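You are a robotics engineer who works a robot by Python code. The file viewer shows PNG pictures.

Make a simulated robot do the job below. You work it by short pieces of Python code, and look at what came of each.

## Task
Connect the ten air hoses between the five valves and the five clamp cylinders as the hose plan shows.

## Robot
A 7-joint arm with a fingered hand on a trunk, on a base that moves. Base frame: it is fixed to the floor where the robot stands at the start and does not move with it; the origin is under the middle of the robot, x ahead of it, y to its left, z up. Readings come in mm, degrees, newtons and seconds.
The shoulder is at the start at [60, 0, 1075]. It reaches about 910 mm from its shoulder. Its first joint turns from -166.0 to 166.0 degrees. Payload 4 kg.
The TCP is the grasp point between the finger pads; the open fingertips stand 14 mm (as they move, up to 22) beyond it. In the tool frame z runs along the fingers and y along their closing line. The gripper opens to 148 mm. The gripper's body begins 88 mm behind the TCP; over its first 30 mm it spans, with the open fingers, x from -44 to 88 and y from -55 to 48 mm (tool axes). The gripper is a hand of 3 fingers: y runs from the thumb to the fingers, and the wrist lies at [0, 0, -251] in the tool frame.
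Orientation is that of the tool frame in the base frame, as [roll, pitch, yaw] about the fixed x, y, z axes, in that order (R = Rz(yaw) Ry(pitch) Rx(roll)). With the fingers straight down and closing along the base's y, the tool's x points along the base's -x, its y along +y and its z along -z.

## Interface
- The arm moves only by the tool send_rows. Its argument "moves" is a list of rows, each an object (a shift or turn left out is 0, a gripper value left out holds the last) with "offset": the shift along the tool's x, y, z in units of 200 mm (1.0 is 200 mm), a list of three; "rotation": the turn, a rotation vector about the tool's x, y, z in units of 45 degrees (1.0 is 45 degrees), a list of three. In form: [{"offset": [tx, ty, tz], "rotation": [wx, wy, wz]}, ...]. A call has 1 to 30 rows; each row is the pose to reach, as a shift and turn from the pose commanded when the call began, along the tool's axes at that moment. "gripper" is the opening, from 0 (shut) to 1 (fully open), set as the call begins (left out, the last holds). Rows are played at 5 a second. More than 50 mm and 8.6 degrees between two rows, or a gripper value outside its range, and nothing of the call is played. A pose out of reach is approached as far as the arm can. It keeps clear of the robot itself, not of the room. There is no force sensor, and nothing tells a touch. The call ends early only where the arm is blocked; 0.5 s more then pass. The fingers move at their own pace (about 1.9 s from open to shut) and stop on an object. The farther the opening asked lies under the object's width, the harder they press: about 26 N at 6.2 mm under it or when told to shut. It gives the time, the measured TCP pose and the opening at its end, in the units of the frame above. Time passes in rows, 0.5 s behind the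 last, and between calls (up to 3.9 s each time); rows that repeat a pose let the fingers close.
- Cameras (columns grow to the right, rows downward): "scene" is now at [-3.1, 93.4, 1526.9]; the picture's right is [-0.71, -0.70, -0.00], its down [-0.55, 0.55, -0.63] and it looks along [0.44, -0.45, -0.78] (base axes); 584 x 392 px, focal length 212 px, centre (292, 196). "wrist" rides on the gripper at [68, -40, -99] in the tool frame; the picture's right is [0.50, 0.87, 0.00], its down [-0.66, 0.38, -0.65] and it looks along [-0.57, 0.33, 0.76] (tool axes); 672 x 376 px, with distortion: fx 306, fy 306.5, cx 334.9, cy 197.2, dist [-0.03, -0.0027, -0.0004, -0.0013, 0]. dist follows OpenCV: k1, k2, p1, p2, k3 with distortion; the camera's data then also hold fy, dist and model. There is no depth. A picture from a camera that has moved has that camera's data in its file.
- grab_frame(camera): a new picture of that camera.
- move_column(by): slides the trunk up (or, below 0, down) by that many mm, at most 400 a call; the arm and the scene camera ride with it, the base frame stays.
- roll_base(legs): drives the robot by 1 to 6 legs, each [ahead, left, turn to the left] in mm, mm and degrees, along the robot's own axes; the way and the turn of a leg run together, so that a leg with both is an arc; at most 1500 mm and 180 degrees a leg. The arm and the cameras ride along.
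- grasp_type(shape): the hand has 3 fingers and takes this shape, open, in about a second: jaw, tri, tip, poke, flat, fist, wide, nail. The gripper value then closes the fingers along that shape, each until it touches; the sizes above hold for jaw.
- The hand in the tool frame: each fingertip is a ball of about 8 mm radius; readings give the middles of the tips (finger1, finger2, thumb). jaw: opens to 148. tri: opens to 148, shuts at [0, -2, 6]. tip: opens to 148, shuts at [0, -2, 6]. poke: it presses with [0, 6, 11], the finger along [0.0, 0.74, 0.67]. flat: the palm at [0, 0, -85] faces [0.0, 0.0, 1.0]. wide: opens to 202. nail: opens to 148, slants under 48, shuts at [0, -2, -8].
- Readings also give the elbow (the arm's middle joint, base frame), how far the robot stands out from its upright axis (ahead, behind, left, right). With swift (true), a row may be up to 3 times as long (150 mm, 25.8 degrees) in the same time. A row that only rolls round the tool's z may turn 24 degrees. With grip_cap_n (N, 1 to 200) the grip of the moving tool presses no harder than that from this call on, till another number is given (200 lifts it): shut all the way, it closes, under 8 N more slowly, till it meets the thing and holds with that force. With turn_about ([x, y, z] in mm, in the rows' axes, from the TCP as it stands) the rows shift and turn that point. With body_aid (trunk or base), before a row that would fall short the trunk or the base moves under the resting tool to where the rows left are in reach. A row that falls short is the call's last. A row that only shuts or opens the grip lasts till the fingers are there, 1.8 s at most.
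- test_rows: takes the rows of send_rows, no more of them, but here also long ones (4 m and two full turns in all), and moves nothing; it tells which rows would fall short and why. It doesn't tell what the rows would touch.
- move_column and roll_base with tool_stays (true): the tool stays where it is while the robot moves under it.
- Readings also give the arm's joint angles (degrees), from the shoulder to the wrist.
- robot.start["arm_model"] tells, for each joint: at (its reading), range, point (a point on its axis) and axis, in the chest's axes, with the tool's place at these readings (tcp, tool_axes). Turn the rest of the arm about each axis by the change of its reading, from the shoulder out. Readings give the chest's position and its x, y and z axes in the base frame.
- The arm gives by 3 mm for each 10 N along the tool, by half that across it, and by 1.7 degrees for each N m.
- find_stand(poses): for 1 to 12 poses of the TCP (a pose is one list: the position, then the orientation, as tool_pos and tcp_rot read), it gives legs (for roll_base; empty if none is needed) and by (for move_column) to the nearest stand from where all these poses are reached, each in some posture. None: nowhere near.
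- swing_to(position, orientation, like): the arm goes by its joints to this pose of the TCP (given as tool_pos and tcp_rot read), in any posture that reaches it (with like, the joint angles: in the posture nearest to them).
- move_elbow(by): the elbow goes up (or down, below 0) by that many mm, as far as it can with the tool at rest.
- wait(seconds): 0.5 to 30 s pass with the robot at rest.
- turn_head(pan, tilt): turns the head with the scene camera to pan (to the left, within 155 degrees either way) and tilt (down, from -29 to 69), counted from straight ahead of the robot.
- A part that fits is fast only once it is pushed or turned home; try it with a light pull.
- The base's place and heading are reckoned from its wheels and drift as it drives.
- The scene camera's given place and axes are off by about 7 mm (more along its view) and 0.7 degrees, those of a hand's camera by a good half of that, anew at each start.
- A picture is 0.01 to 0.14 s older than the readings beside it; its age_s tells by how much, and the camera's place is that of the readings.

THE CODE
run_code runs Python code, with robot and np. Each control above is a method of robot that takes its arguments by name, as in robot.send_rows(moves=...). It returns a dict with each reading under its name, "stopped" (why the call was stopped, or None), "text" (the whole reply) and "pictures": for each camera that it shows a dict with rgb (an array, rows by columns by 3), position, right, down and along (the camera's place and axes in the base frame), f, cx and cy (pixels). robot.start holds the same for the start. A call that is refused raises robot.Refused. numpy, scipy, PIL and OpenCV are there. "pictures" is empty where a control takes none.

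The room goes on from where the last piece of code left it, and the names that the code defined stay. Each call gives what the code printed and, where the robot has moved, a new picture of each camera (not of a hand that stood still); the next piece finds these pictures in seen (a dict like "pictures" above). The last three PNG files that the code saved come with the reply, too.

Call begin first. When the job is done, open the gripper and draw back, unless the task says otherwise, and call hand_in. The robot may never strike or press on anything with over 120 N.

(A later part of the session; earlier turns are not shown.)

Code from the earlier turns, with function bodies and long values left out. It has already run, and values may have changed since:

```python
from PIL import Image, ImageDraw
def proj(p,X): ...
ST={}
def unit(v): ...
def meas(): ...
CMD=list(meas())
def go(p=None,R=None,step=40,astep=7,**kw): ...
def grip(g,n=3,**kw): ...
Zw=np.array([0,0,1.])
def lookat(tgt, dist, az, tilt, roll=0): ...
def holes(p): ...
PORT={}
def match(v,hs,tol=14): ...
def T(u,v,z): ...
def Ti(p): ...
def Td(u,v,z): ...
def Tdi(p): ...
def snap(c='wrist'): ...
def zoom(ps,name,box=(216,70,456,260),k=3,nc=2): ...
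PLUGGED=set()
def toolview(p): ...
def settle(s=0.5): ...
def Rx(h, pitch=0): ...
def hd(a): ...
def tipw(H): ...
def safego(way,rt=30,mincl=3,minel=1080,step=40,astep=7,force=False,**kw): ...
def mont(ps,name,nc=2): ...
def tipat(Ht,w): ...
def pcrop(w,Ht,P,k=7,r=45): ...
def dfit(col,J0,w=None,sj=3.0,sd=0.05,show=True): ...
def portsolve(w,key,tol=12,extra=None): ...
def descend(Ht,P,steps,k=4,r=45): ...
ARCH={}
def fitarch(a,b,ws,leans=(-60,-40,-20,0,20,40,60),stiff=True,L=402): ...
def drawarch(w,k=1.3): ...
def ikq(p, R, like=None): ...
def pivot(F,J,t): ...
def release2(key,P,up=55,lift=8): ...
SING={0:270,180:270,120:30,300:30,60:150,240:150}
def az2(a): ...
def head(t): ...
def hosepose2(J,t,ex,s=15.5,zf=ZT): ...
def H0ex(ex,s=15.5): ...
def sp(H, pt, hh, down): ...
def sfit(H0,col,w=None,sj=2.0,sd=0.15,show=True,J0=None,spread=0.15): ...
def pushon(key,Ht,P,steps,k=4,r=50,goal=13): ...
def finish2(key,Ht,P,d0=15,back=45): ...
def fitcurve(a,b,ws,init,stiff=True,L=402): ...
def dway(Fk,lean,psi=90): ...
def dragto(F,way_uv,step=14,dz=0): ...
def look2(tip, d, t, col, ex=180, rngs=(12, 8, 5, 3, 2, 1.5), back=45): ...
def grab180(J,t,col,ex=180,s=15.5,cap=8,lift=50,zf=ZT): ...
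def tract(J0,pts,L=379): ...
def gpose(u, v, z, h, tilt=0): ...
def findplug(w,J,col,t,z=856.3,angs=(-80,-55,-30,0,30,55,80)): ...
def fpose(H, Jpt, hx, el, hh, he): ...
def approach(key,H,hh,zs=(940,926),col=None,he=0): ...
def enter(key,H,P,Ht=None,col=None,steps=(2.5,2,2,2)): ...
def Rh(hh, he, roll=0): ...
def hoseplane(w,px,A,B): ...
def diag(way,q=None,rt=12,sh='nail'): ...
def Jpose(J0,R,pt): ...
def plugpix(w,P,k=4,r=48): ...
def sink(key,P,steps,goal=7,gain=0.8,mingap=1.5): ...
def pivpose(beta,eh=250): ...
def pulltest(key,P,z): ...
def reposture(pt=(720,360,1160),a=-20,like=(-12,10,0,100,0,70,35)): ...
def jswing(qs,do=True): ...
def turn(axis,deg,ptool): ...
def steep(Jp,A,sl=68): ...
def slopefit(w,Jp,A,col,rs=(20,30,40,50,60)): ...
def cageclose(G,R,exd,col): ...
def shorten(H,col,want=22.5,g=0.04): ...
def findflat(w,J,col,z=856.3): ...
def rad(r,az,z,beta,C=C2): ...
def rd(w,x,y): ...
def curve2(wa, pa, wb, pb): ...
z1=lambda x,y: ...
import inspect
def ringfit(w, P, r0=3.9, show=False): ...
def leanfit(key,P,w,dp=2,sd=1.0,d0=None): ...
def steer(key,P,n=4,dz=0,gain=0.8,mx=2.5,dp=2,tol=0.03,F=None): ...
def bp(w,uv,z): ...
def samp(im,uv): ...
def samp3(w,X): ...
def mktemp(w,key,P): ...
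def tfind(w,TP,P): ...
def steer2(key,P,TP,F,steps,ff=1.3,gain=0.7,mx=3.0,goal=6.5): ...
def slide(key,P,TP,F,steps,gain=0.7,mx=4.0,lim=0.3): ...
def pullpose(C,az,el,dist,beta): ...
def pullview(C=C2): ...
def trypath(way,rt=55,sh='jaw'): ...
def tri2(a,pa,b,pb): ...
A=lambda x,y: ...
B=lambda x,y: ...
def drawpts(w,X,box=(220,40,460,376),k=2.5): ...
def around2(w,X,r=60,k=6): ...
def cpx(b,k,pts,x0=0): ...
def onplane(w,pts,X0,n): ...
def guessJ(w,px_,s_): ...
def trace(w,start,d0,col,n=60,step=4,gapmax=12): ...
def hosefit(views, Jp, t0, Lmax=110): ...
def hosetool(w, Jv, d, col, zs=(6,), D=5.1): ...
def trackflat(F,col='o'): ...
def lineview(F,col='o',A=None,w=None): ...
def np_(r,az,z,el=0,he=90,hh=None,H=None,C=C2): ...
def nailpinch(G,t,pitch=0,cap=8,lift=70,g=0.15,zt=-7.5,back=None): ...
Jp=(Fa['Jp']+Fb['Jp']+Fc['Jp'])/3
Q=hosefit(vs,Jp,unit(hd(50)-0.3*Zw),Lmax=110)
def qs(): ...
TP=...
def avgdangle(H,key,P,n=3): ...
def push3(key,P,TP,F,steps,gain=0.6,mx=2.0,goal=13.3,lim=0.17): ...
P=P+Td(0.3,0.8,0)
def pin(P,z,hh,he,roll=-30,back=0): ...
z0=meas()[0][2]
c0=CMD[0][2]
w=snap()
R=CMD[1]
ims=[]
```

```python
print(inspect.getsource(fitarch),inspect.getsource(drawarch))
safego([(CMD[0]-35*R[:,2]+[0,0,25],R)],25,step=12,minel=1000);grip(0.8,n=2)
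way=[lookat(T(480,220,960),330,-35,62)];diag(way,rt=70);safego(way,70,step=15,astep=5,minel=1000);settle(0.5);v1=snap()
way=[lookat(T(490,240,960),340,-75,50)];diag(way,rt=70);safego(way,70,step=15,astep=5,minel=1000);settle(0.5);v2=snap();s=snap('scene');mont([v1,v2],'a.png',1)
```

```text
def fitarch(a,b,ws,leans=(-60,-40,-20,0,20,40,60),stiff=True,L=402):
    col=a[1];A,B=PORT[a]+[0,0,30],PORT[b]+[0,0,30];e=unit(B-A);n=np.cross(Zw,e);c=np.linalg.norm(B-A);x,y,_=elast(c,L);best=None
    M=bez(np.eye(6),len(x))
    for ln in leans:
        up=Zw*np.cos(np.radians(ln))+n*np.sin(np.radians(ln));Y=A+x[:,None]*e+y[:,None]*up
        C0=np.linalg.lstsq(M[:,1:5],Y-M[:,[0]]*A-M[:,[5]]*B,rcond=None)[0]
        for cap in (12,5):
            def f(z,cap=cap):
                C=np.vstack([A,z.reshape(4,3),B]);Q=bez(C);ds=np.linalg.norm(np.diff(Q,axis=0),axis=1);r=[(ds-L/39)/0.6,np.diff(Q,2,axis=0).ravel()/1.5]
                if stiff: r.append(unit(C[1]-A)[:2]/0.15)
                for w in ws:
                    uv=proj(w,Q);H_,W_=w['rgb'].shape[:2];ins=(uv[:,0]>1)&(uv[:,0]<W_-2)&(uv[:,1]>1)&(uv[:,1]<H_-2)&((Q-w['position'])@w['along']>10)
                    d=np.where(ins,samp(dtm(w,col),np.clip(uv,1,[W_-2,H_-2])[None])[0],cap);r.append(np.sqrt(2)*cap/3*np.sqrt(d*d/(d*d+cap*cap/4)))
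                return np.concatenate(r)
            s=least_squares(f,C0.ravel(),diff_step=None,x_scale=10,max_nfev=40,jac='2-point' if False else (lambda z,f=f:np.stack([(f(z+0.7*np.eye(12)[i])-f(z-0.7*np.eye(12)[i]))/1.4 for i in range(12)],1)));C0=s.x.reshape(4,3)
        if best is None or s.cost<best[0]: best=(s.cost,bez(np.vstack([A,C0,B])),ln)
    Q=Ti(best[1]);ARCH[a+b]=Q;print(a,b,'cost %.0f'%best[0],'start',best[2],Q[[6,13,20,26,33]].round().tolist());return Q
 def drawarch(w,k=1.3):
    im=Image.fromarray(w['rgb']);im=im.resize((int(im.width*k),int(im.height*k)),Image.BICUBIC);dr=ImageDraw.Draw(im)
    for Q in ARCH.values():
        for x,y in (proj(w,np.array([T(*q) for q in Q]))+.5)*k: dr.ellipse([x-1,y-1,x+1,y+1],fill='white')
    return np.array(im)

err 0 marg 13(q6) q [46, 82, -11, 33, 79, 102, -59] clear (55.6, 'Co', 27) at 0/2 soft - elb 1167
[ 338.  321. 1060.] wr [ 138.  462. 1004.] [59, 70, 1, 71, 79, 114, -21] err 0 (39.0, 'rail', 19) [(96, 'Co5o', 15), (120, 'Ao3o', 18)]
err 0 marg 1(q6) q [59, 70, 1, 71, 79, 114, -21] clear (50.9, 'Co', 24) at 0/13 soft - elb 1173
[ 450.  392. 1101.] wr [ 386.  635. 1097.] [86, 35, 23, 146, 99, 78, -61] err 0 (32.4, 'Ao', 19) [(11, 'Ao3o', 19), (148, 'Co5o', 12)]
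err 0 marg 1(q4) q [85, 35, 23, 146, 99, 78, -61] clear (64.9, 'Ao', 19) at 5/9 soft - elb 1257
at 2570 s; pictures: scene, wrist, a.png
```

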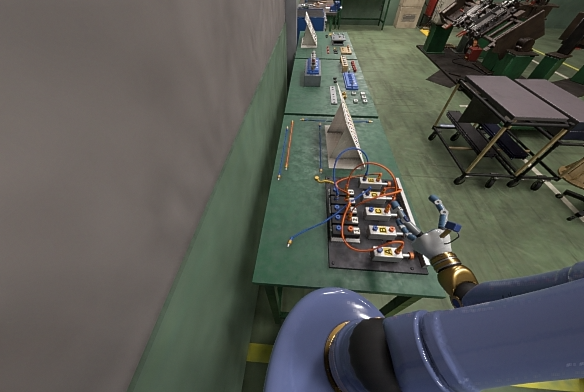

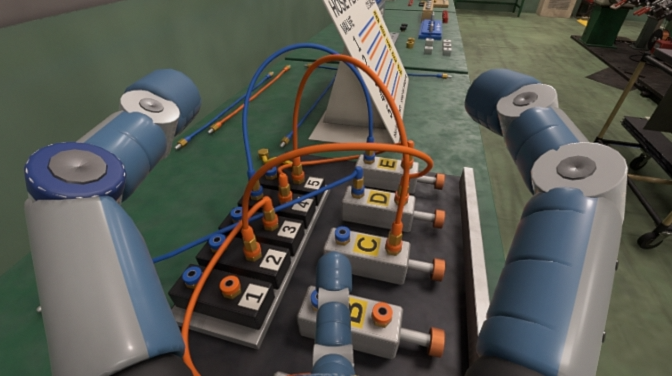

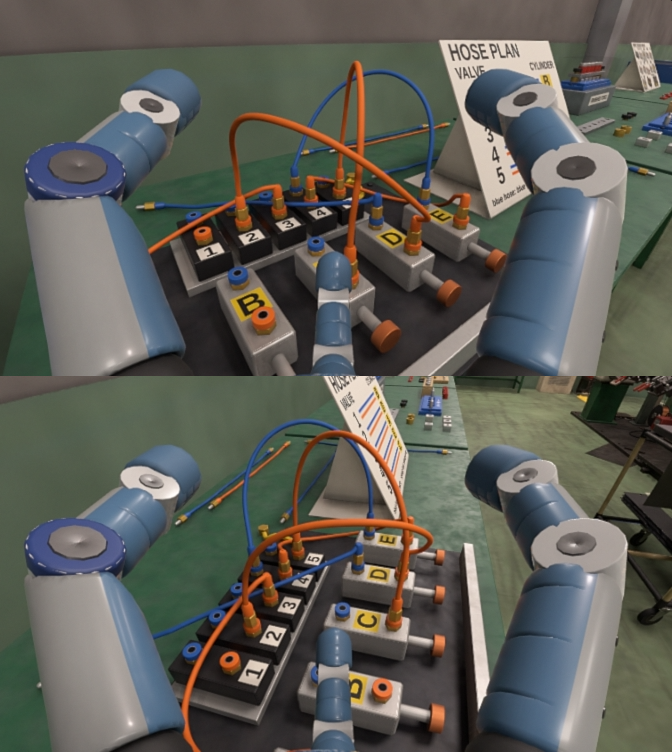

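```python
pa=[(240,195),(235,160),(234,130),(245,118),(270,119),(310,135),(350,157),(390,183),(418,205),(428,217)]
pb=[(250,226),(248,205),(247,190),(255,168),(280,153),(320,146),(370,146),(410,150),(428,157),(431,168),(415,174)]
def curve3(wa,pa,wb,pb,lo=100,hi=600):
    ca=np.array(wa['position']);pb=np.array(pb,float);out=[]
    for x,y in pa:
        r=rd(wa,x,y);X=ca+np.arange(lo,hi,0.5)[:,None]*r;uv=proj(wb,X);best=np.full(len(X),1e9)
        for a,b in zip(pb[:-1],pb[1:]):
            f_=np.clip((uv-a)@(b-a)/((b-a)@(b-a)),0,1);best=np.minimum(best,np.linalg.norm(uv-a-f_[:,None]*(b-a),axis=1))
        out.append(X[best.argmin()])
    return np.array(out)
print(Ti(curve3(v1,pa,v2,pb,180,450)).round())
mont([drawarch(v1,1.8),drawarch(v2,1.8)],'a.png',1)
```

```text
[[ 569.  294.  950.]
 [ 561.  295.  997.]
 [ 541.  297. 1035.]
 [ 511.  294. 1053.]
 [ 477.  285. 1057.]
 [ 466.  254. 1041.]
 [ 498.  184.  996.]
 [ 396.  223. 1014.]
 [ 394.  186.  983.]
 [ 402.  157.  955.]]
at 2570 s; pictures: a.png
```

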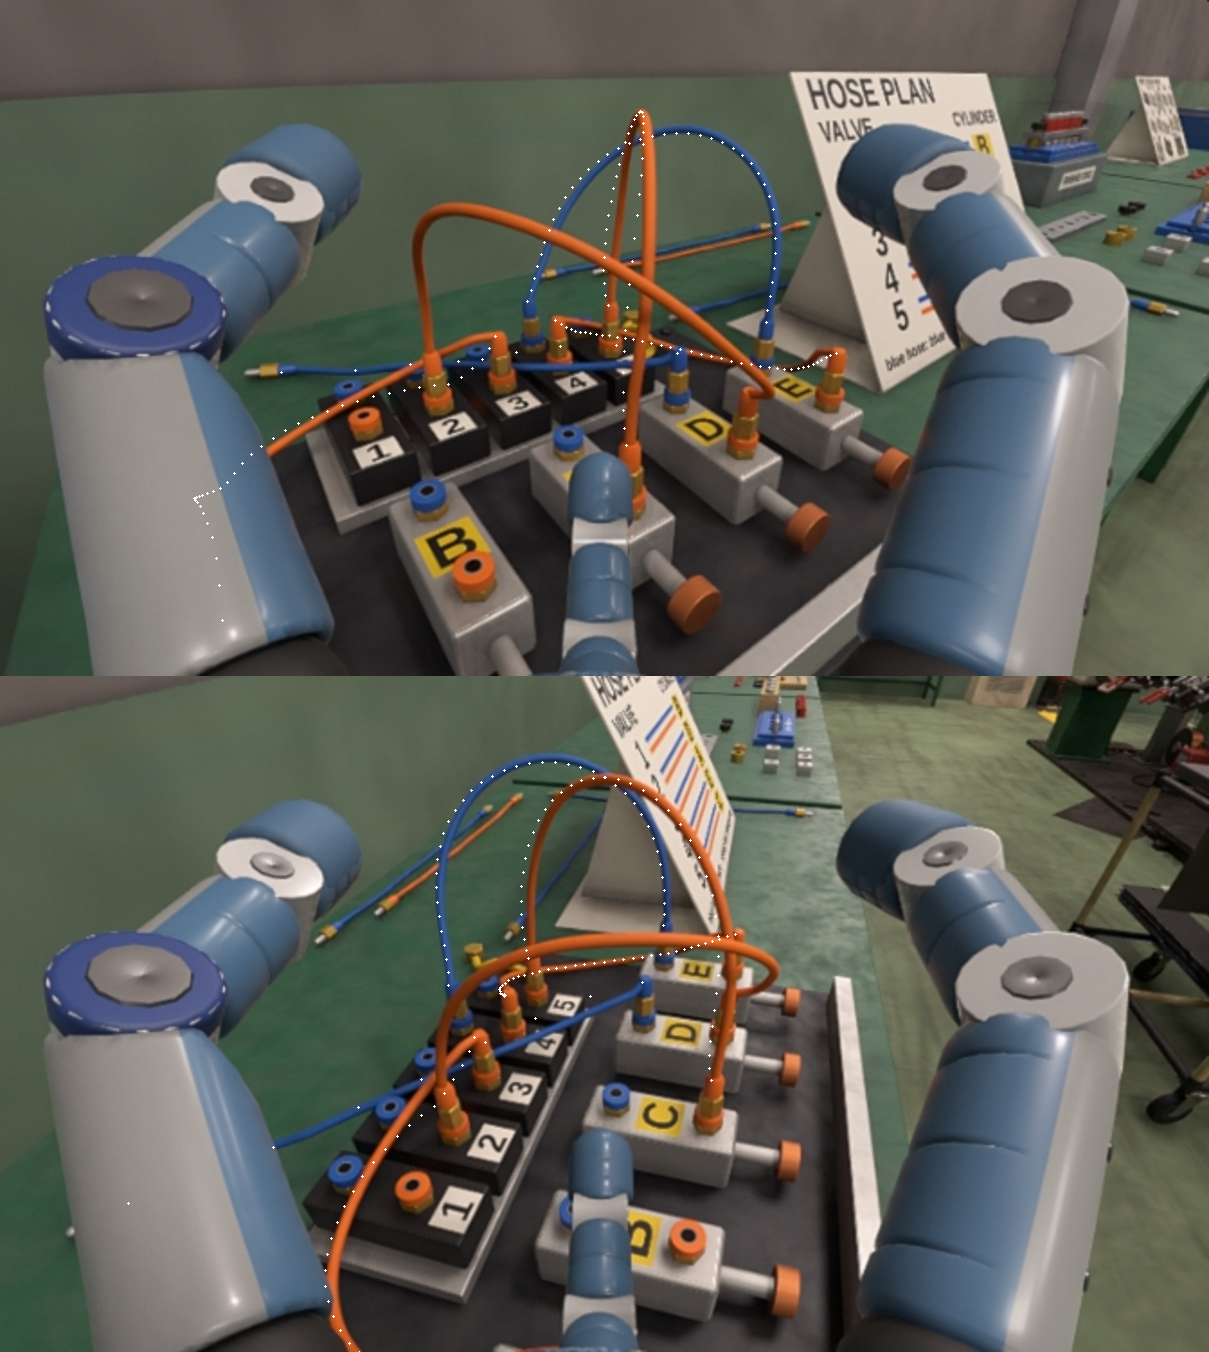

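```python
from scipy.interpolate import CubicSpline
def setarch(k,pts,n=40):
    X=np.array(pts,float);s_=np.r_[0,np.cumsum(np.linalg.norm(np.diff(X,axis=0),axis=1))];ARCH[k]=CubicSpline(s_,X,bc_type='natural')(np.linspace(0,s_[-1],n));print(k,'len',round(s_[-1]))
setarch('Do2o',[(577,295,945),(566,296,997),(545,297,1035),(511,294,1053),(477,285,1057),(440,268,1048),(412,247,1033),(396,223,1014),(394,186,983),(400,162,958),(420,155,945)])
grip(0.16,n=5);print(Tdi(CMD[1][:,0]*100),ST['joint angles'])
way=[(T(470,400,1130),Rh(100,45,-30)),(T(540,400,1140),Rx(hd(0))),(T(700,400,1100),Rx(hd(30))),(T(790,395,1000),Rx(hd(60))),(T(805,400,935),Rx(hd(60)))];diag(way,rt=20)
```

```text
Do2o len 393
[-48.8 -11.5  86.5] [84.5, 34.1, 22.4, 145.5, 99.0, 78.1, -59.2]
[ 470.  400. 1130.] wr [ 439.  575. 1307.] [75, -10, 28, 140, 70, 44, -48] err 0 (169.0, 'Ao', 15) [(129, 'Do2o', 0), (147, 'Ao3o', 15)]
[ 540.  400. 1140.] wr [ 540.  400. 1391.] [65, 4, 55, 112, -4, 66, -9] err 0 (210.8, '2o', 2) [(120, 'Do2o', 15), (173, 'Co5o', 18)]
[ 700.  400. 1100.] wr [ 700.  400. 1351.] [47, 11, 66, 116, -12, 60, -5] err 0 (193.2, '2o', 15) [(156, 'Do2o', 17), (208, 'Ao3o', 13)]
[ 790.  395. 1000.] wr [ 790.  395. 1251.] [22, 32, 59, 117, -36, 51, -3] err 0 (121.5, 'wall', 7) [(140, 'Dbtail', 12), (175, 'Ao3o', 27)]
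[805. 400. 935.] wr [ 805.  400. 1186.] [12, 39, 50, 119, -45, 43, 6] err 0 (85.5, 'table', 0) [(76, 'Dbtail', 12), (156, 'Ao3o', 31)]
at 2573 s; pictures: scene, wrist
```

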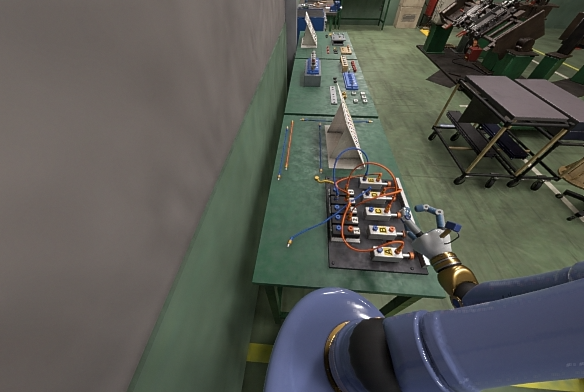

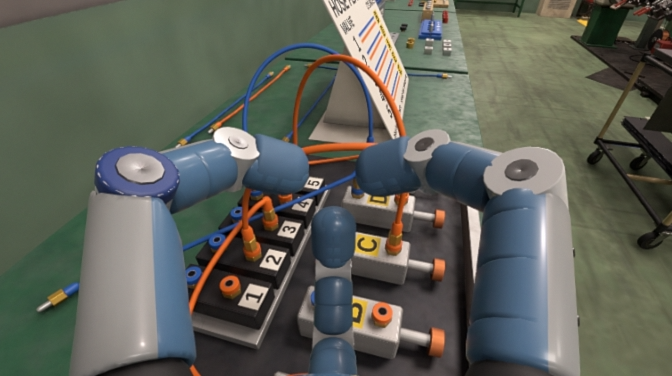

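```python
way=[(T(420,350,1130),Rh(125,30,-30)),(T(450,320,1140),Rh(140,65,-20)),(T(540,320,1135),Rx(hd(0))),(T(700,350,1090),Rx(hd(30))),(T(795,400,990),Rx(hd(60))),(T(810,405,930),Rx(hd(60)))];diag(way,rt=20)
safego(way,20,step=20,astep=6,minel=1000,mincl=30);qs();settle(0.5);wa=snap();Fa=findflat(wa,T(800,380,856),'b')
way=[(T(805,390,945),Rx(hd(110))),(T(790,385,915),Rx(hd(152)))];diag(way,rt=20);safego(way,20,step=20,astep=6,minel=1000,mincl=30);qs();settle(0.5);wb=snap();Fb=findflat(wb,Fa['Jp'],'b');mont([wa,wb],'a.png',2)
```

```text
[ 420.  350. 1130.] wr [ 295.  528. 1256.] [73, 20, 21, 118, 63, 63, -69] err 0 (164.8, 'Ao', 29) [(107, 'Do2o', 12), (131, 'Co5o', 12)]
[ 450.  320. 1140.] wr [ 369.  388. 1367.] [50, 17, 19, 98, 21, 64, -21] err 0 (195.0, 'Co', 15) [(91, 'Do2o', 12), (108, 'Co5o', 2)]
[ 540.  320. 1135.] wr [ 540.  320. 1386.] [29, 16, 23, 96, -7, 69, -4] err 0 (188.5, '2o', 0) [(81, 'Do2o', 12), (107, 'Co5o', 15)]
[ 700.  350. 1090.] wr [ 700.  350. 1341.] [17, 16, 34, 107, -10, 60, -9] err 0 (174.3, '2o', 15) [(138, 'Do2o', 15), (178, 'Eb4b', 18)]
[795. 400. 990.] wr [ 795.  400. 1241.] [5, 25, 38, 118, -22, 44, -14] err 0 (116.5, 'wall', 7) [(130, 'Dbtail', 12), (175, 'Ao3o', 27)]
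[810. 405. 930.] wr [ 810.  405. 1181.] [-2, 33, 32, 119, -29, 36, -5] err 0 (80.5, 'table', 0) [(72, 'Dbtail', 12), (160, 'Ao3o', 31)]
err 0 marg 3(q4) q [-2, 33, 32, 119, -29, 36, -5] clear (80.5, 'table', 0) at 45/46 soft - elb 1418
[-2, 32, 32, 119, -28, 37, -6] gap 23.5
pivot [797.9 368.3 852.6] d [31.5 94.7  5.9] score 71.6
[805. 390. 945.] wr [ 805.  390. 1196.] [9, 36, 45, 117, -38, 43, -50] err 0 (95.5, 'table', 0) [(85, 'Dbtail', 24), (145, 'Ao3o', 31)]
[790. 385. 915.] wr [ 790.  385. 1166.] [15, 44, 50, 117, -50, 44, -85] err 0 (65.5, 'table', 0) [(56, 'Dbtail', 24), (126, 'Ao3o', 40)]
err 0 marg 28(q4) q [15, 44, 50, 117, -50, 44, -85] clear (65.5, 'table', 0) at 19/20 soft - elb 1385
[15, 43, 51, 117, -50, 44, -85] gap 23.5
pivot [798.6 367.7 852.4] d [29.2 95.1  9.7] score 72.2
at 2588 s; pictures: scene, wrist, a.png
```

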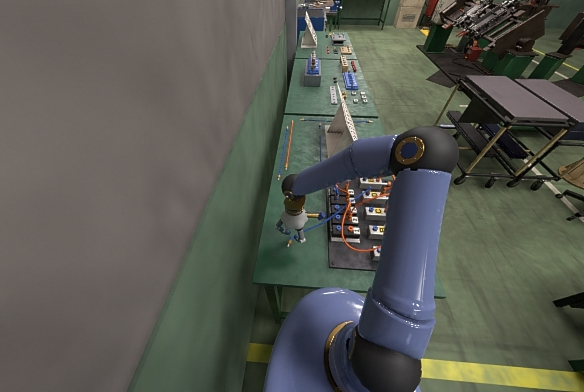

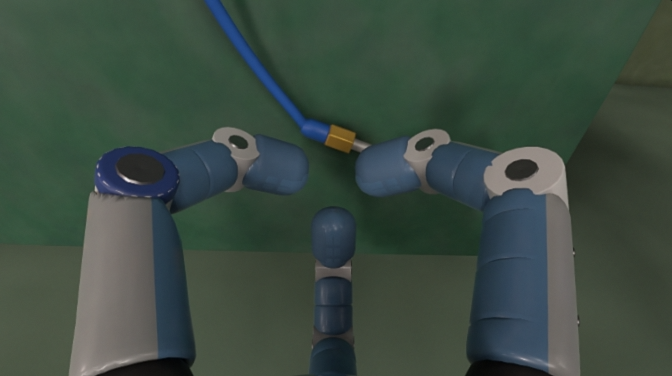

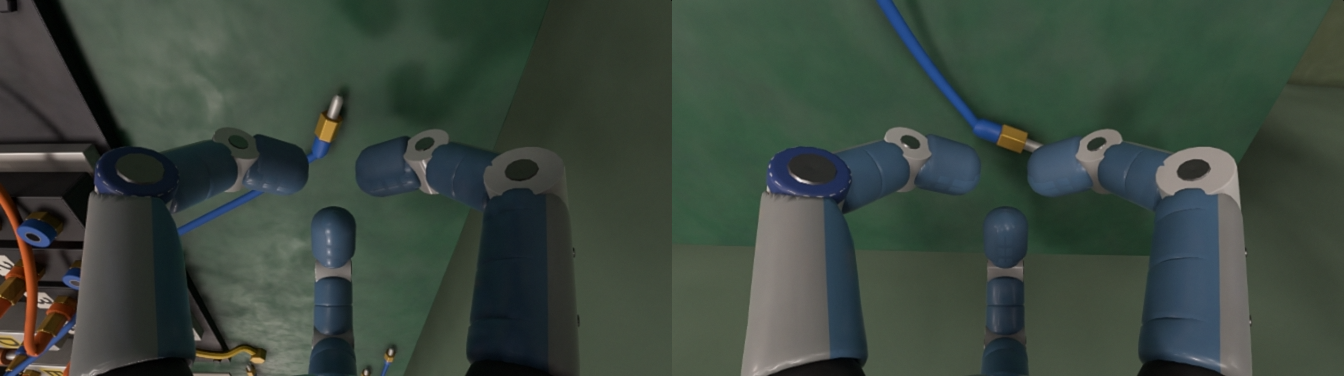

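```python
way=[(T(815,375,925),Rx(hd(185))),(T(812,372,912),Rx(hd(212)))];safego(way,20,step=20,astep=6,minel=1000,mincl=30);qs();settle(0.5);wc=snap();Fc=findflat(wc,Fa['Jp'],'b')
def tracefrom(F,col,hdg,s0=7,n=50):
    w=F['w'];u0=proj(w,np.array([F['Jp']-s0*hd(hdg),F['Jp']-(s0+8)*hd(hdg)]));return trace(w,u0[0],unit(u0[1]-u0[0]),col,n=n,step=3)
vs=[(wa,trace(wa,(262,191),(-0.9,0.45),'b',n=26,step=3),Fa['Jp']),(wb,tracefrom(Fb,'b',32),Fb['Jp']),(wc,tracefrom(Fc,'b',32),Fc['Jp'])];print([len(v[1]) for v in vs])
Jp=(Fa['Jp']+Fb['Jp']+Fc['Jp'])/3;Q=hosefit(vs,Jp,unit(hd(32)-0.1*Zw),Lmax=110);print(Ti(Q[[0,10,21,32,40,60,100]]).round(1))
mont([drawpts(w_,Q[::6]-Jp+Jv,(170,0,430,260),2.2) for w_,_,Jv in vs],'a.png',3)
```

```text
err 0 marg 30(q4) q [18, 54, 60, 113, -61, 53, -137] clear (62.5, 'table', 0) at 12/13 soft - elb 1343
[18, 53, 61, 113, -60, 54, -138] gap 23.5
pivot [796.5 368.6 853.1] d [31.9 94.6  5.6] score 58.4
[0, 0, 0]
Traceback (most recent call last):
  File "code407", line 5, in <module>
    Jp=(Fa['Jp']+Fb['Jp']+Fc['Jp'])/3;Q=hosefit(vs,Jp,unit(hd(32)-0.1*Zw),Lmax=110);print(Ti(Q[[0,10,21,32,40,60,100]]).round(1))
                                        ~~~~~~~^^^^^^^^^^^^^^^^^^^^^^^^^^^^^^^^^^^^
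  File "code359", line 27, in hosefit
    s=least_squares(f,(S[1:,None]*-t0).ravel(),loss='soft_l1');Q=crv(s.x)+Jp;print('cost %.1f'%s.cost,[(k,round(head(Jp-Q[k])),round(np.degrees(np.arcsin(unit(Q[k]-Jp)[2])))) for k in (15,25,40,60,100)]);return Q
  File "code359", line 23, in f
    a,b=tr[:-1,:2],tr[1:,:2];ab=b-a;P_=uv[idx][:,None];tt=((P_-a)*ab).sum(2)/(ab*ab).sum(1);D=np.linalg.norm(P_-a-np.clip(tt,0,1)[...,None]*ab,axis=2);j=D.argmin(1);k=np.arange(len(j))
        ~~^^^^^^^^
IndexError: too many indices for array: array is 1-dimensional, but 2 were indexed
at 2591 s; pictures: scene, wrist
```

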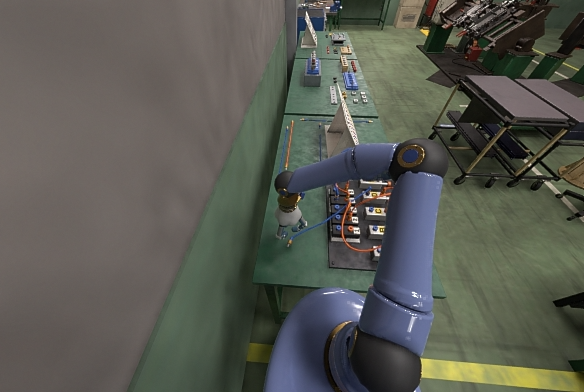

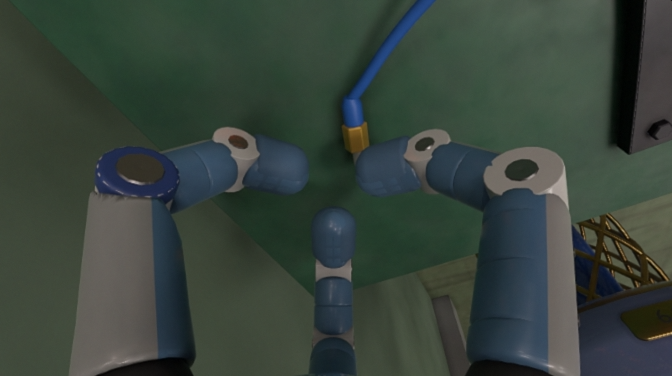

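```python
print(wc['rgb'][60,383],wc['rgb'][60,340],wc['rgb'][165,280],wa['rgb'][215,215])
src=inspect.getsource(trace).replace("(im[...,2]-im[...,1]*1.25-im[...,0]*0.6)","(im[...,2]-im[...,1]*1.0-im[...,0]*0.7)");exec(src)
vs=[(wa,trace(wa,(262,191),(-0.9,0.45),'b',n=26,step=3),Fa['Jp']),(wb,tracefrom(Fb,'b',38),Fb['Jp']),(wc,tracefrom(Fc,'b',38),Fc['Jp'])];print([len(v[1]) for v in vs])
Q=hosefit(vs,Jp,unit(hd(36)-0.1*Zw),Lmax=110);print(Ti(Q[[0,10,21,32,40,60,100]]).round(1))
mont([drawpts(w_,Q[::6]-Jp+Jv,(170,0,430,260),2.2) for w_,_,Jv in vs],'a.png',3)
```

```text
[ 38  72 125] [57 77 62] [ 66  82 100] [ 42  70 120]
[24, 48, 36]
cost 1.6 [(15, 33, 9), (25, 33, 9), (40, 33, 9), (60, 31, 11), (100, 28, 12)]
[[797.6 368.2 852.7]
 [789.4 362.8 854.3]
 [780.3 356.8 856. ]
 [771.3 350.8 857.7]
 [764.5 346.8 859.3]
 [747.2 337.8 863.7]
 [711.5 322.7 873.6]]
at 2591 s; pictures: a.png
```

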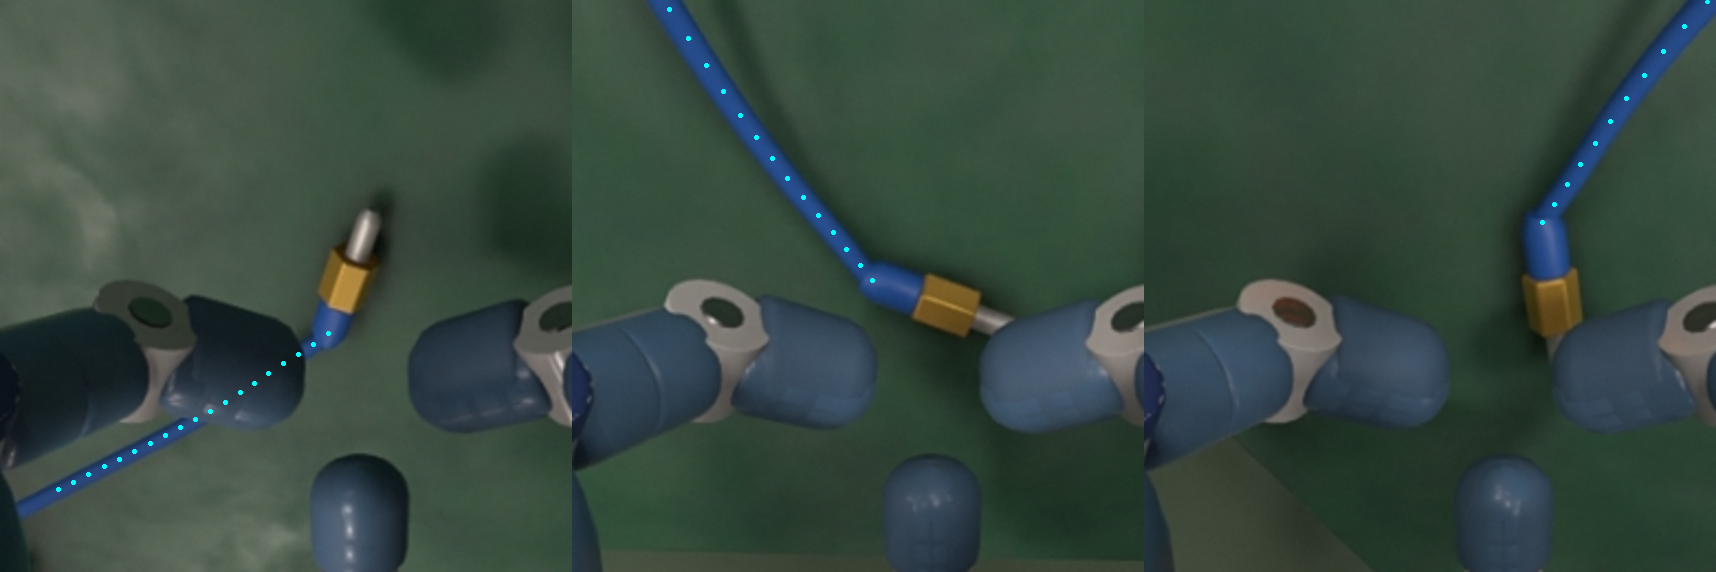

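```python
t=unit(Q[10]-Q[32]);G=Q[22].copy();G[2]=T(0,0,856.6)[2];print(Tdi(meas()[0]-CMD[0]))
w2=nailpinch(G,t,pitch=-4,g=0.135,zt=-8,cap=8,lift=60,back=25*hd(33))
```

```text
[0.7 0.8 4.1]
err 0 marg 33(q4) q [15, 58, 51, 113, -71, 48, -134] clear (-2.1, 'table', 12) at 3/4 soft (-7, 'Dbtail', 12) elb 1316
Traceback (most recent call last):
  File "code409", line 2, in <module>
    w2=nailpinch(G,t,pitch=-4,g=0.135,zt=-8,cap=8,lift=60,back=25*hd(33))
  File "code375", line 3, in nailpinch
    safego([(c+22*up,R),(c,R)],20,step=6,gripper=g,mincl=-2,minel=1000);w0=snap()
    ~~~~~~^^^^^^^^^^^^^^^^^^^^^^^^^^^^^^^^^^^^^^^^^^^^^^^^^^^^^^^^^^^^^
  File "code80", line 12, in safego
    if not force and (e[0]>2 or e[2]<mincl or e[3]<minel): raise RuntimeError('unsafe path')
                                                           ^^^^^^^^^^^^^^^^^^^^^^^^^^^^^^^^^
RuntimeError: unsafe path
at 2591 s; pictures: none, as the robot has not moved
```

```python
def pinchpose(G,t,ex=180,slope=0,zt=-8):
    a=np.radians(slope);h=unit(t*[1,1,0]);tw=h*np.cos(a)-Zw*np.sin(a);zw=-h*np.sin(a)-Zw*np.cos(a);e=az2(ex);ez=np.array([0,0,1.])
    R=np.stack([tw,zw,np.cross(tw,zw)],1)@np.stack([e,ez,np.cross(e,ez)],1).T;return G-R@(3.5*az2(SING[ex])+[0,0,zt]),R
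def nailpinch(G,t,ex=180,slope=0,cap=8,lift=60,g=0.135,back=None,box=(210,120,420,330)):
    c,R=pinchpose(G,t,ex,slope);up=-R[:,2]
    safego([(c+24*up,R),(c+10*up,R)],18,step=7,gripper=g,mincl=1,minel=1000);settle(0.5);lag=meas()[0]-CMD[0];lag=lag*[0.5,0.5,1];print('lag',Tdi(lag))
    go(c-lag,R,step=4);w0=snap();print('at',Tdi(meas()[0]-c))
    grip(0.0,n=7,grip_cap_n=cap);w1=snap();print('closed',ST['finger_gap'],ST['fingertips'])
    go(c+[0,0,20],R,step=6);go(c+[0,0,lift]-(12*unit(t*[1,1,0]) if back is None else back),R,step=10);settle(1);w2=snap();print(ST['finger_gap'],ST['fingertips'])
    zoom([w0,w1,w2],'a.png',box,2.8,3);return w2
w2=nailpinch(G,t,slope=4,back=25*hd(33))
```

```text
err 0 marg 33(q4) q [16, 57, 52, 113, -70, 49, -135] clear (8.0, 'table', 12) at 3/4 soft (-2, 'Dbtail', 12) elb 1322
lag [0.2 0.5 4.9]
at [0.4 0.5 0.5]
closed 6.6 [[8.4, 6.4, -8.0], [-9.7, 6.3, -8.5], [-0.5, -10.9, -7.1]]
6.3 [[8.4, 4.8, -8.7], [-9.5, 6.7, -7.6], [-0.5, -10.9, -7.1]]
at 2601 s; pictures: scene, wrist, a.png
```

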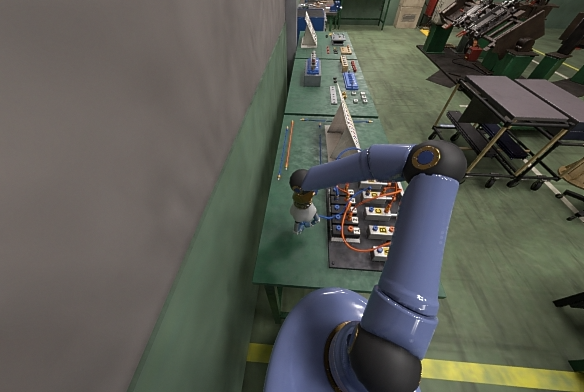

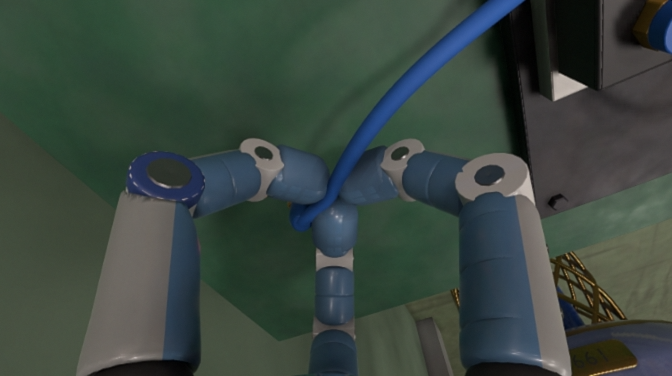

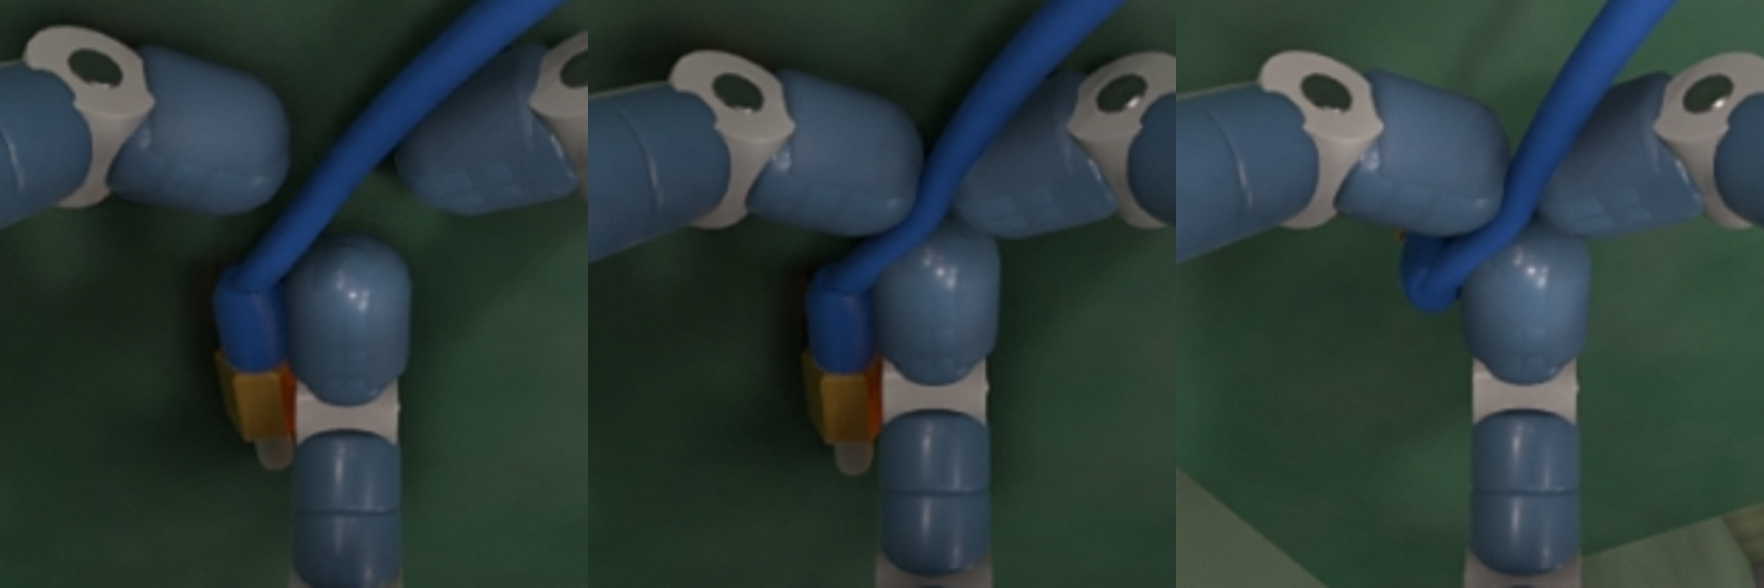

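```python
ARCH.pop('Dbtail',None)
def mkH(w,px_,ex=180,z=-7):
    tv=toolview(w);c_=np.array(tv['position']);r_=rd(tv,*px_);Jt=c_+r_*(z-c_[2])/r_[2];print('Jt',Jt.round(1));d=az2(ex);return dict(J=Jt,d=d,tip=Jt+46*d)
Hn=mkH(w2,(301,221))
way=[fpose(Hn,(750,342,975),213,28,33,62),fpose(Hn,(705,324,1005),213,55,28,35),fpose(Hn,(655,305,1010),210,76,20,14),fpose(Hn,(620,295,1000),200,85,14,5)];diag(way+[fpose(Hn,(620,295,946),200,85,14,5)],rt=10);ims=[]
for p in way:
    safego([p],10,step=9,astep=4,minel=1000,mincl=15);qs();s=snap('scene');ims+=[snap(),np.array(Image.fromarray(s['rgb']).crop((260,120,440,290)).resize((398,376),Image.BICUBIC))]
    if ST['finger_gap']<1.5: break
mont(ims,'a.png',2)
```

```text
Jt [-21.4  -3.8  -7. ]
[729. 333. 979.] wr [ 828.  397. 1200.] [12, 41, 54, 115, -70, 67, -131] err 0 (98.9, 'wall', 39) [(124, 'Ao3o', 3), (132, 'Do2o', 3)]
[ 688.  318. 1019.] wr [ 870.  415. 1162.] [-3, 42, 43, 114, -79, 87, -121] err 0 (57.5, 'wall', 39) [(115, 'Do2o', 3), (123, 'Ao3o', 15)]
[ 643.  304. 1029.] wr [ 872.  387. 1089.] [-11, 51, 31, 107, -84, 103, -114] err 0 (55.2, 'wall', 39) [(79, 'Do2o', 12), (99, 'Ao3o', 15)]
[ 611.  296. 1021.] wr [ 853.  357. 1043.] [-12, 58, 25, 102, -85, 109, -110] err 0 (53.8, '2o', 15) [(44, 'Do2o', 12), (70, 'Ao3o', 19)]
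[611. 296. 967.] wr [853. 357. 989.] [-13, 66, 23, 98, -86, 108, -106] err 0 (12.4, '1b', 19) [(25, 'Ao3o', 17), (33, 'Do2o', 12)]
err 0 marg 32(q4) q [12, 41, 54, 115, -70, 67, -131] clear (71.7, 'table', 12) at 0/5 soft - elb 1361
[12, 40, 54, 116, -69, 67, -132] gap 6.3
err 0 marg 28(q6) q [-3, 42, 42, 114, -79, 87, -121] clear (57.5, 'wall', 39) at 5/6 soft - elb 1389
[-2, 42, 43, 114, -79, 88, -122] gap 6.2
err 0 marg 12(q6) q [-11, 51, 31, 107, -84, 103, -114] clear (52.5, 'wall', 39) at 2/5 soft - elb 1343
[-13, 50, 28, 108, -82, 101, -114] gap 6.2
err 0 marg 8(q6) q [-14, 57, 22, 102, -84, 107, -110] clear (53.8, '2o', 15) at 2/3 soft - elb 1312
[-19, 55, 15, 102, -80, 102, -111] gap 6.2
at 2612 s; pictures: scene, wrist, a.png
```

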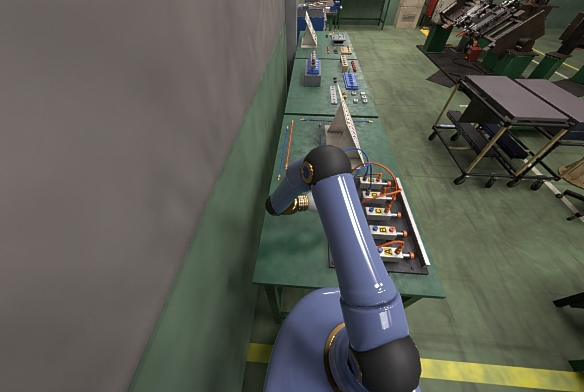

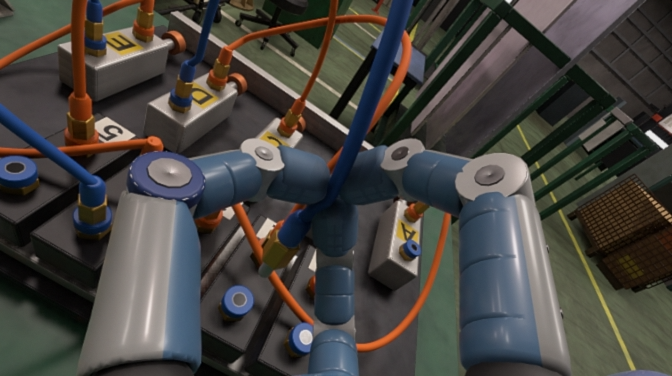

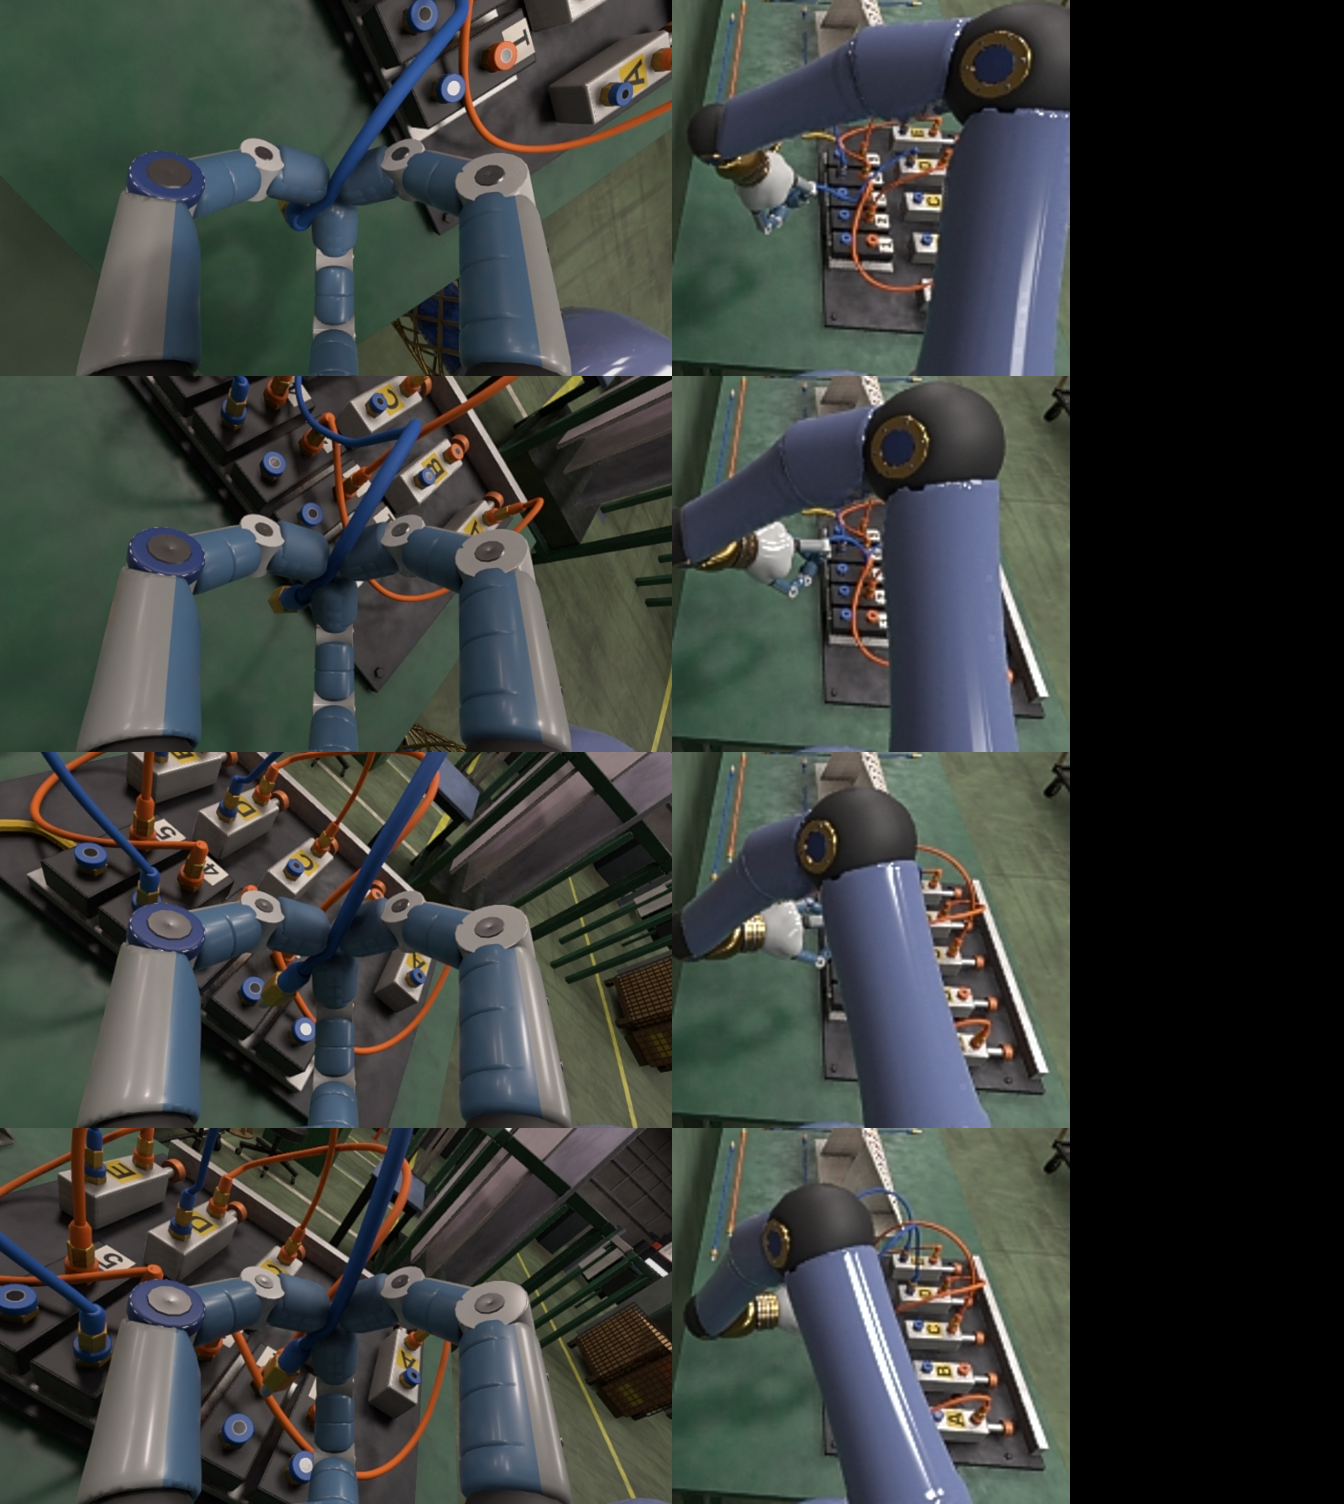

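```python
def dalign(key,J0,hs=(18,7)):
    global TP
    col=key[1];settle(1.5);H=dfit(col,J0,sj=3,sd=0.08);P=portsolve(H['w'],key);P=PORT[key]+Td(-2,0,0) if P is None else P;print('tip-P',Tdi(tipw(H)[0]-P));TP=None
    for h_ in hs:
        if H['score']<35: Image.fromarray(H['img']).save('a.png');raise RuntimeError('poor fit')
        e=P-tipw(H)[0];go(CMD[0]+[e[0],e[1],e[2]+h_],step=3);settle(2)
        H=dfit(col,H['J'],sj=3,sd=0.08);Pn=portsolve(H['w'],key);P=P if Pn is None else Pn;print('tip-P',Tdi(tipw(H)[0]-P),ST['finger_gap'])
        if key in match(H['w'],holes(H['w']),12) and (TP is None): TP=mktemp(H['w'],key,P)
    H,P=avgdangle(H,key,P);mont([H['img'],pcrop(H['w'],H,P,6,40)],'a.png',2);return H,P
H,P=dalign('2b',Hn['J']+[1,0,1])
```

```text
dangle tip [-67.6  -3.7  -0.8] J [-21.7  -2.5  -2.2] off [ 3.3 -0.3] score 33.0 40 sd [1.2 0.4 1. ]
solve n 2 True d [-4.9 -1.5 -0.4] rot [ 0.1 -0.  -0. ] rms 0.0
tip-P [-1.7 -0.3 44.2]
Traceback (most recent call last):
  File "code412", line 10, in <module>
    H,P=dalign('2b',Hn['J']+[1,0,1])
        ~~~~~~^^^^^^^^^^^^^^^^^^^^^^
  File "code412", line 5, in dalign
    if H['score']<35: Image.fromarray(H['img']).save('a.png');raise RuntimeError('poor fit')
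                                                              ^^^^^^^^^^^^^^^^^^^^^^^^^^^^^^
RuntimeError: poor fit
at 2618 s; pictures: scene, wrist, a.png
```

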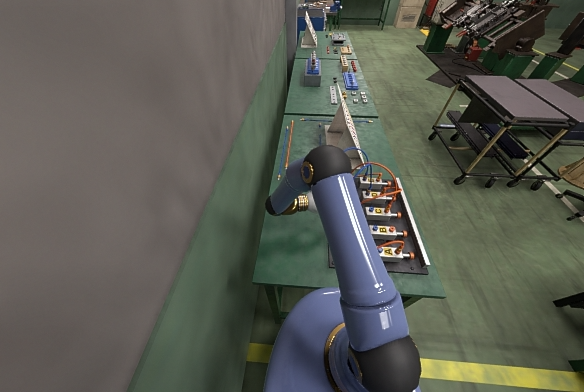

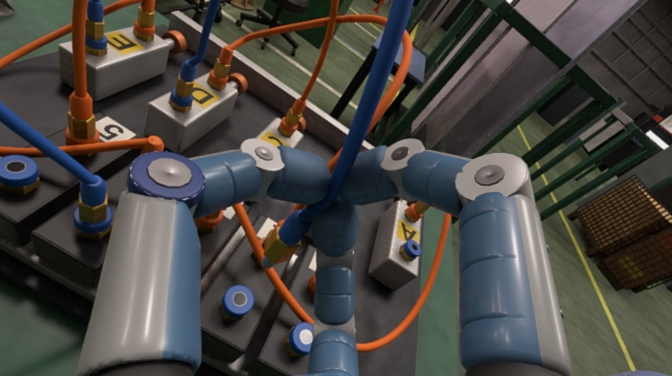

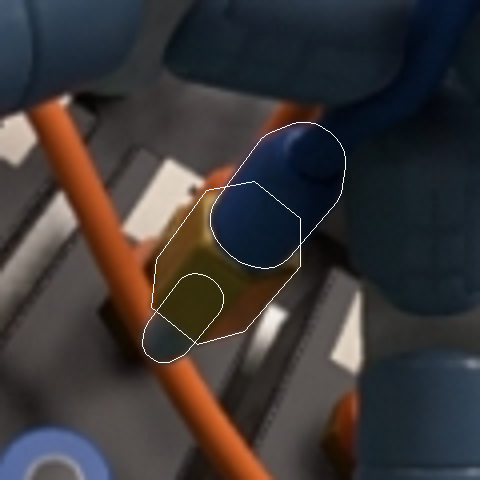

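```python
exec(inspect.getsource(dalign).replace("H['score']<35","H['score']<24"))
H,P=dalign('2b',np.array([-21.7,-3,-3.5]),hs=(24,14,7))
```

```text
dangle tip [-68.   -3.3   0.2] J [-22.1  -2.4  -2.3] off [ 1.9 -0.2] score 36.5 44 sd [1.2 0.4 1. ]
solve n 2 True d [-4.9 -1.5 -0.4] rot [ 0.1 -0.  -0. ] rms 0.0
tip-P [-2.7 -0.2 43.7]
dangle tip [-67.7  -3.7   0. ] J [-21.8  -2.6  -2.6] off [ 1.7 -0.6] score 34.6 41 sd [1.  0.3 0.8]
solve n 3 True d [-4.2 -0.2  0.4] rot [0.1 0.2 0.1] rms 0.1
tip-P [-0.  -0.4 24. ] 6.2
dangle tip [-67.   -3.6  -0.5] J [-21.1  -2.9  -3.1] off [1.7 0. ] score 42.3 50 sd [1.  0.3 0.8]
solve n 1 True d [-3.6  0.4  0.2] rot [0. 0. 0.] rms 0.0
tip-P [ 0.3  0.2 13.7] 6.2
dangle tip [-66.7  -3.7  -0.8] J [-20.8  -3.   -3.6] off [ 1.5 -0.2] score 45.5 53 sd [0.9 0.3 0.7]
tip-P [-0.5 -1.7  8.2] 6.2
tips [[-66.1, -3.9, -1.3], [-66.1, -3.9, -1.3], [-65.7, -4.1, -1.7]]
tip-P [ 0.  -1.8  9. ] off [ 1.6 -0.2]
at 2632 s; pictures: scene, wrist, a.png
```

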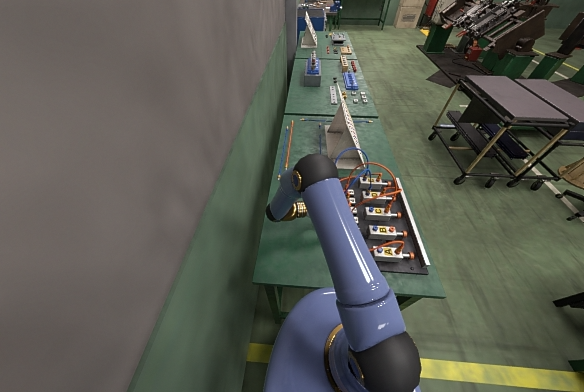

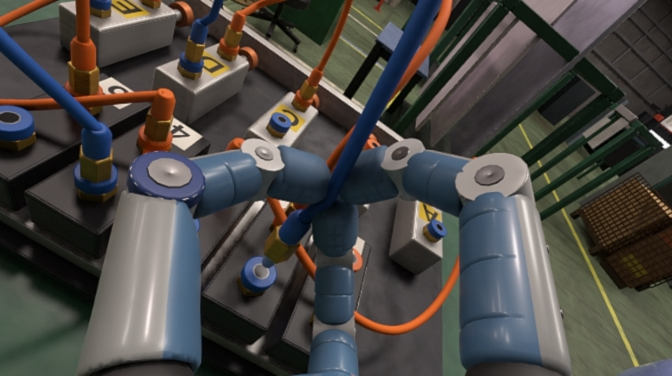

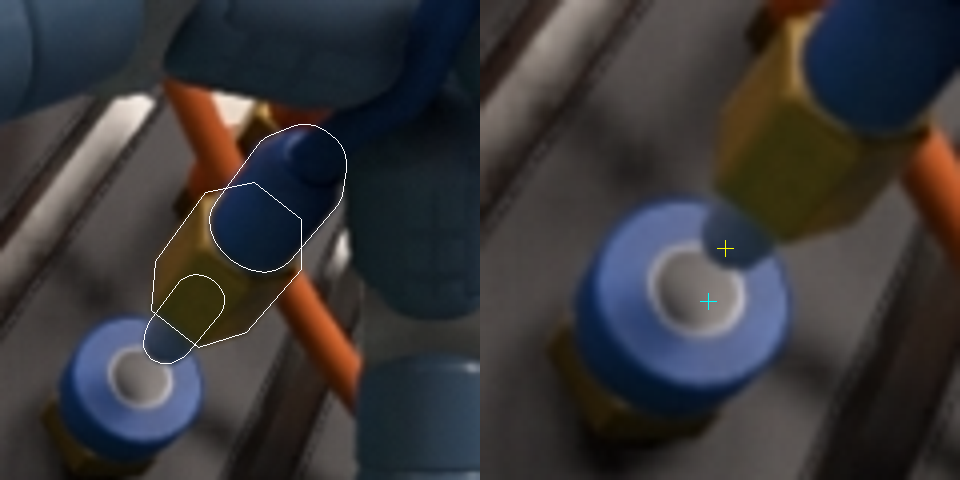

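```python
def denter(key,H,P,steps=(0.1,2,2,2,1.5)):
    Ht=dict(tip=H['tip'],d=H['d']);Pr=tfind(H['w'],TP,P);e=Pr-tipw(H)[0];go(CMD[0]+[e[0],e[1],e[2]+4],step=1.5);settle(1.5)
    for i in range(2):
        w=snap();Pr=tfind(w,TP,P);e=Pr-tipat(Ht,w)[0];print('P-tip',Tdi(e))
        if np.linalg.norm(e[:2])<0.6: break
        go(CMD[0]+[e[0],e[1],0],step=1);settle(1.5)
    descend(Ht,Pr,steps,k=6,r=26);return Ht,(P+Pr)/2
Ht,P=denter('2b',H,P)
```

```text
[port [-0.4 -1.5] ncc 0.94] [port [0.3 0.7] ncc 0.85] P-tip [-1.6 -0.7 -5. ]
[port [ 0.8 -1.4] ncc 0.87] P-tip [ 1.   0.7 -3. ]
cmd 1.2 meas -2.7 lag [-0.8  0.2  3.8] gap 6.2
cmd 3.2 meas -1.4 lag [-0.7  0.2  4.5] gap 6.2
cmd 5.2 meas 0.1 lag [0.  1.9 5. ] gap 6.2
cmd 7.2 meas 2.4 lag [-0.3  1.2  4.7] gap 6.2
cmd 8.7 meas 3.0 lag [-0.7  1.6  5.6] gap 6.2
at 2642 s; pictures: scene, wrist, a.png
```

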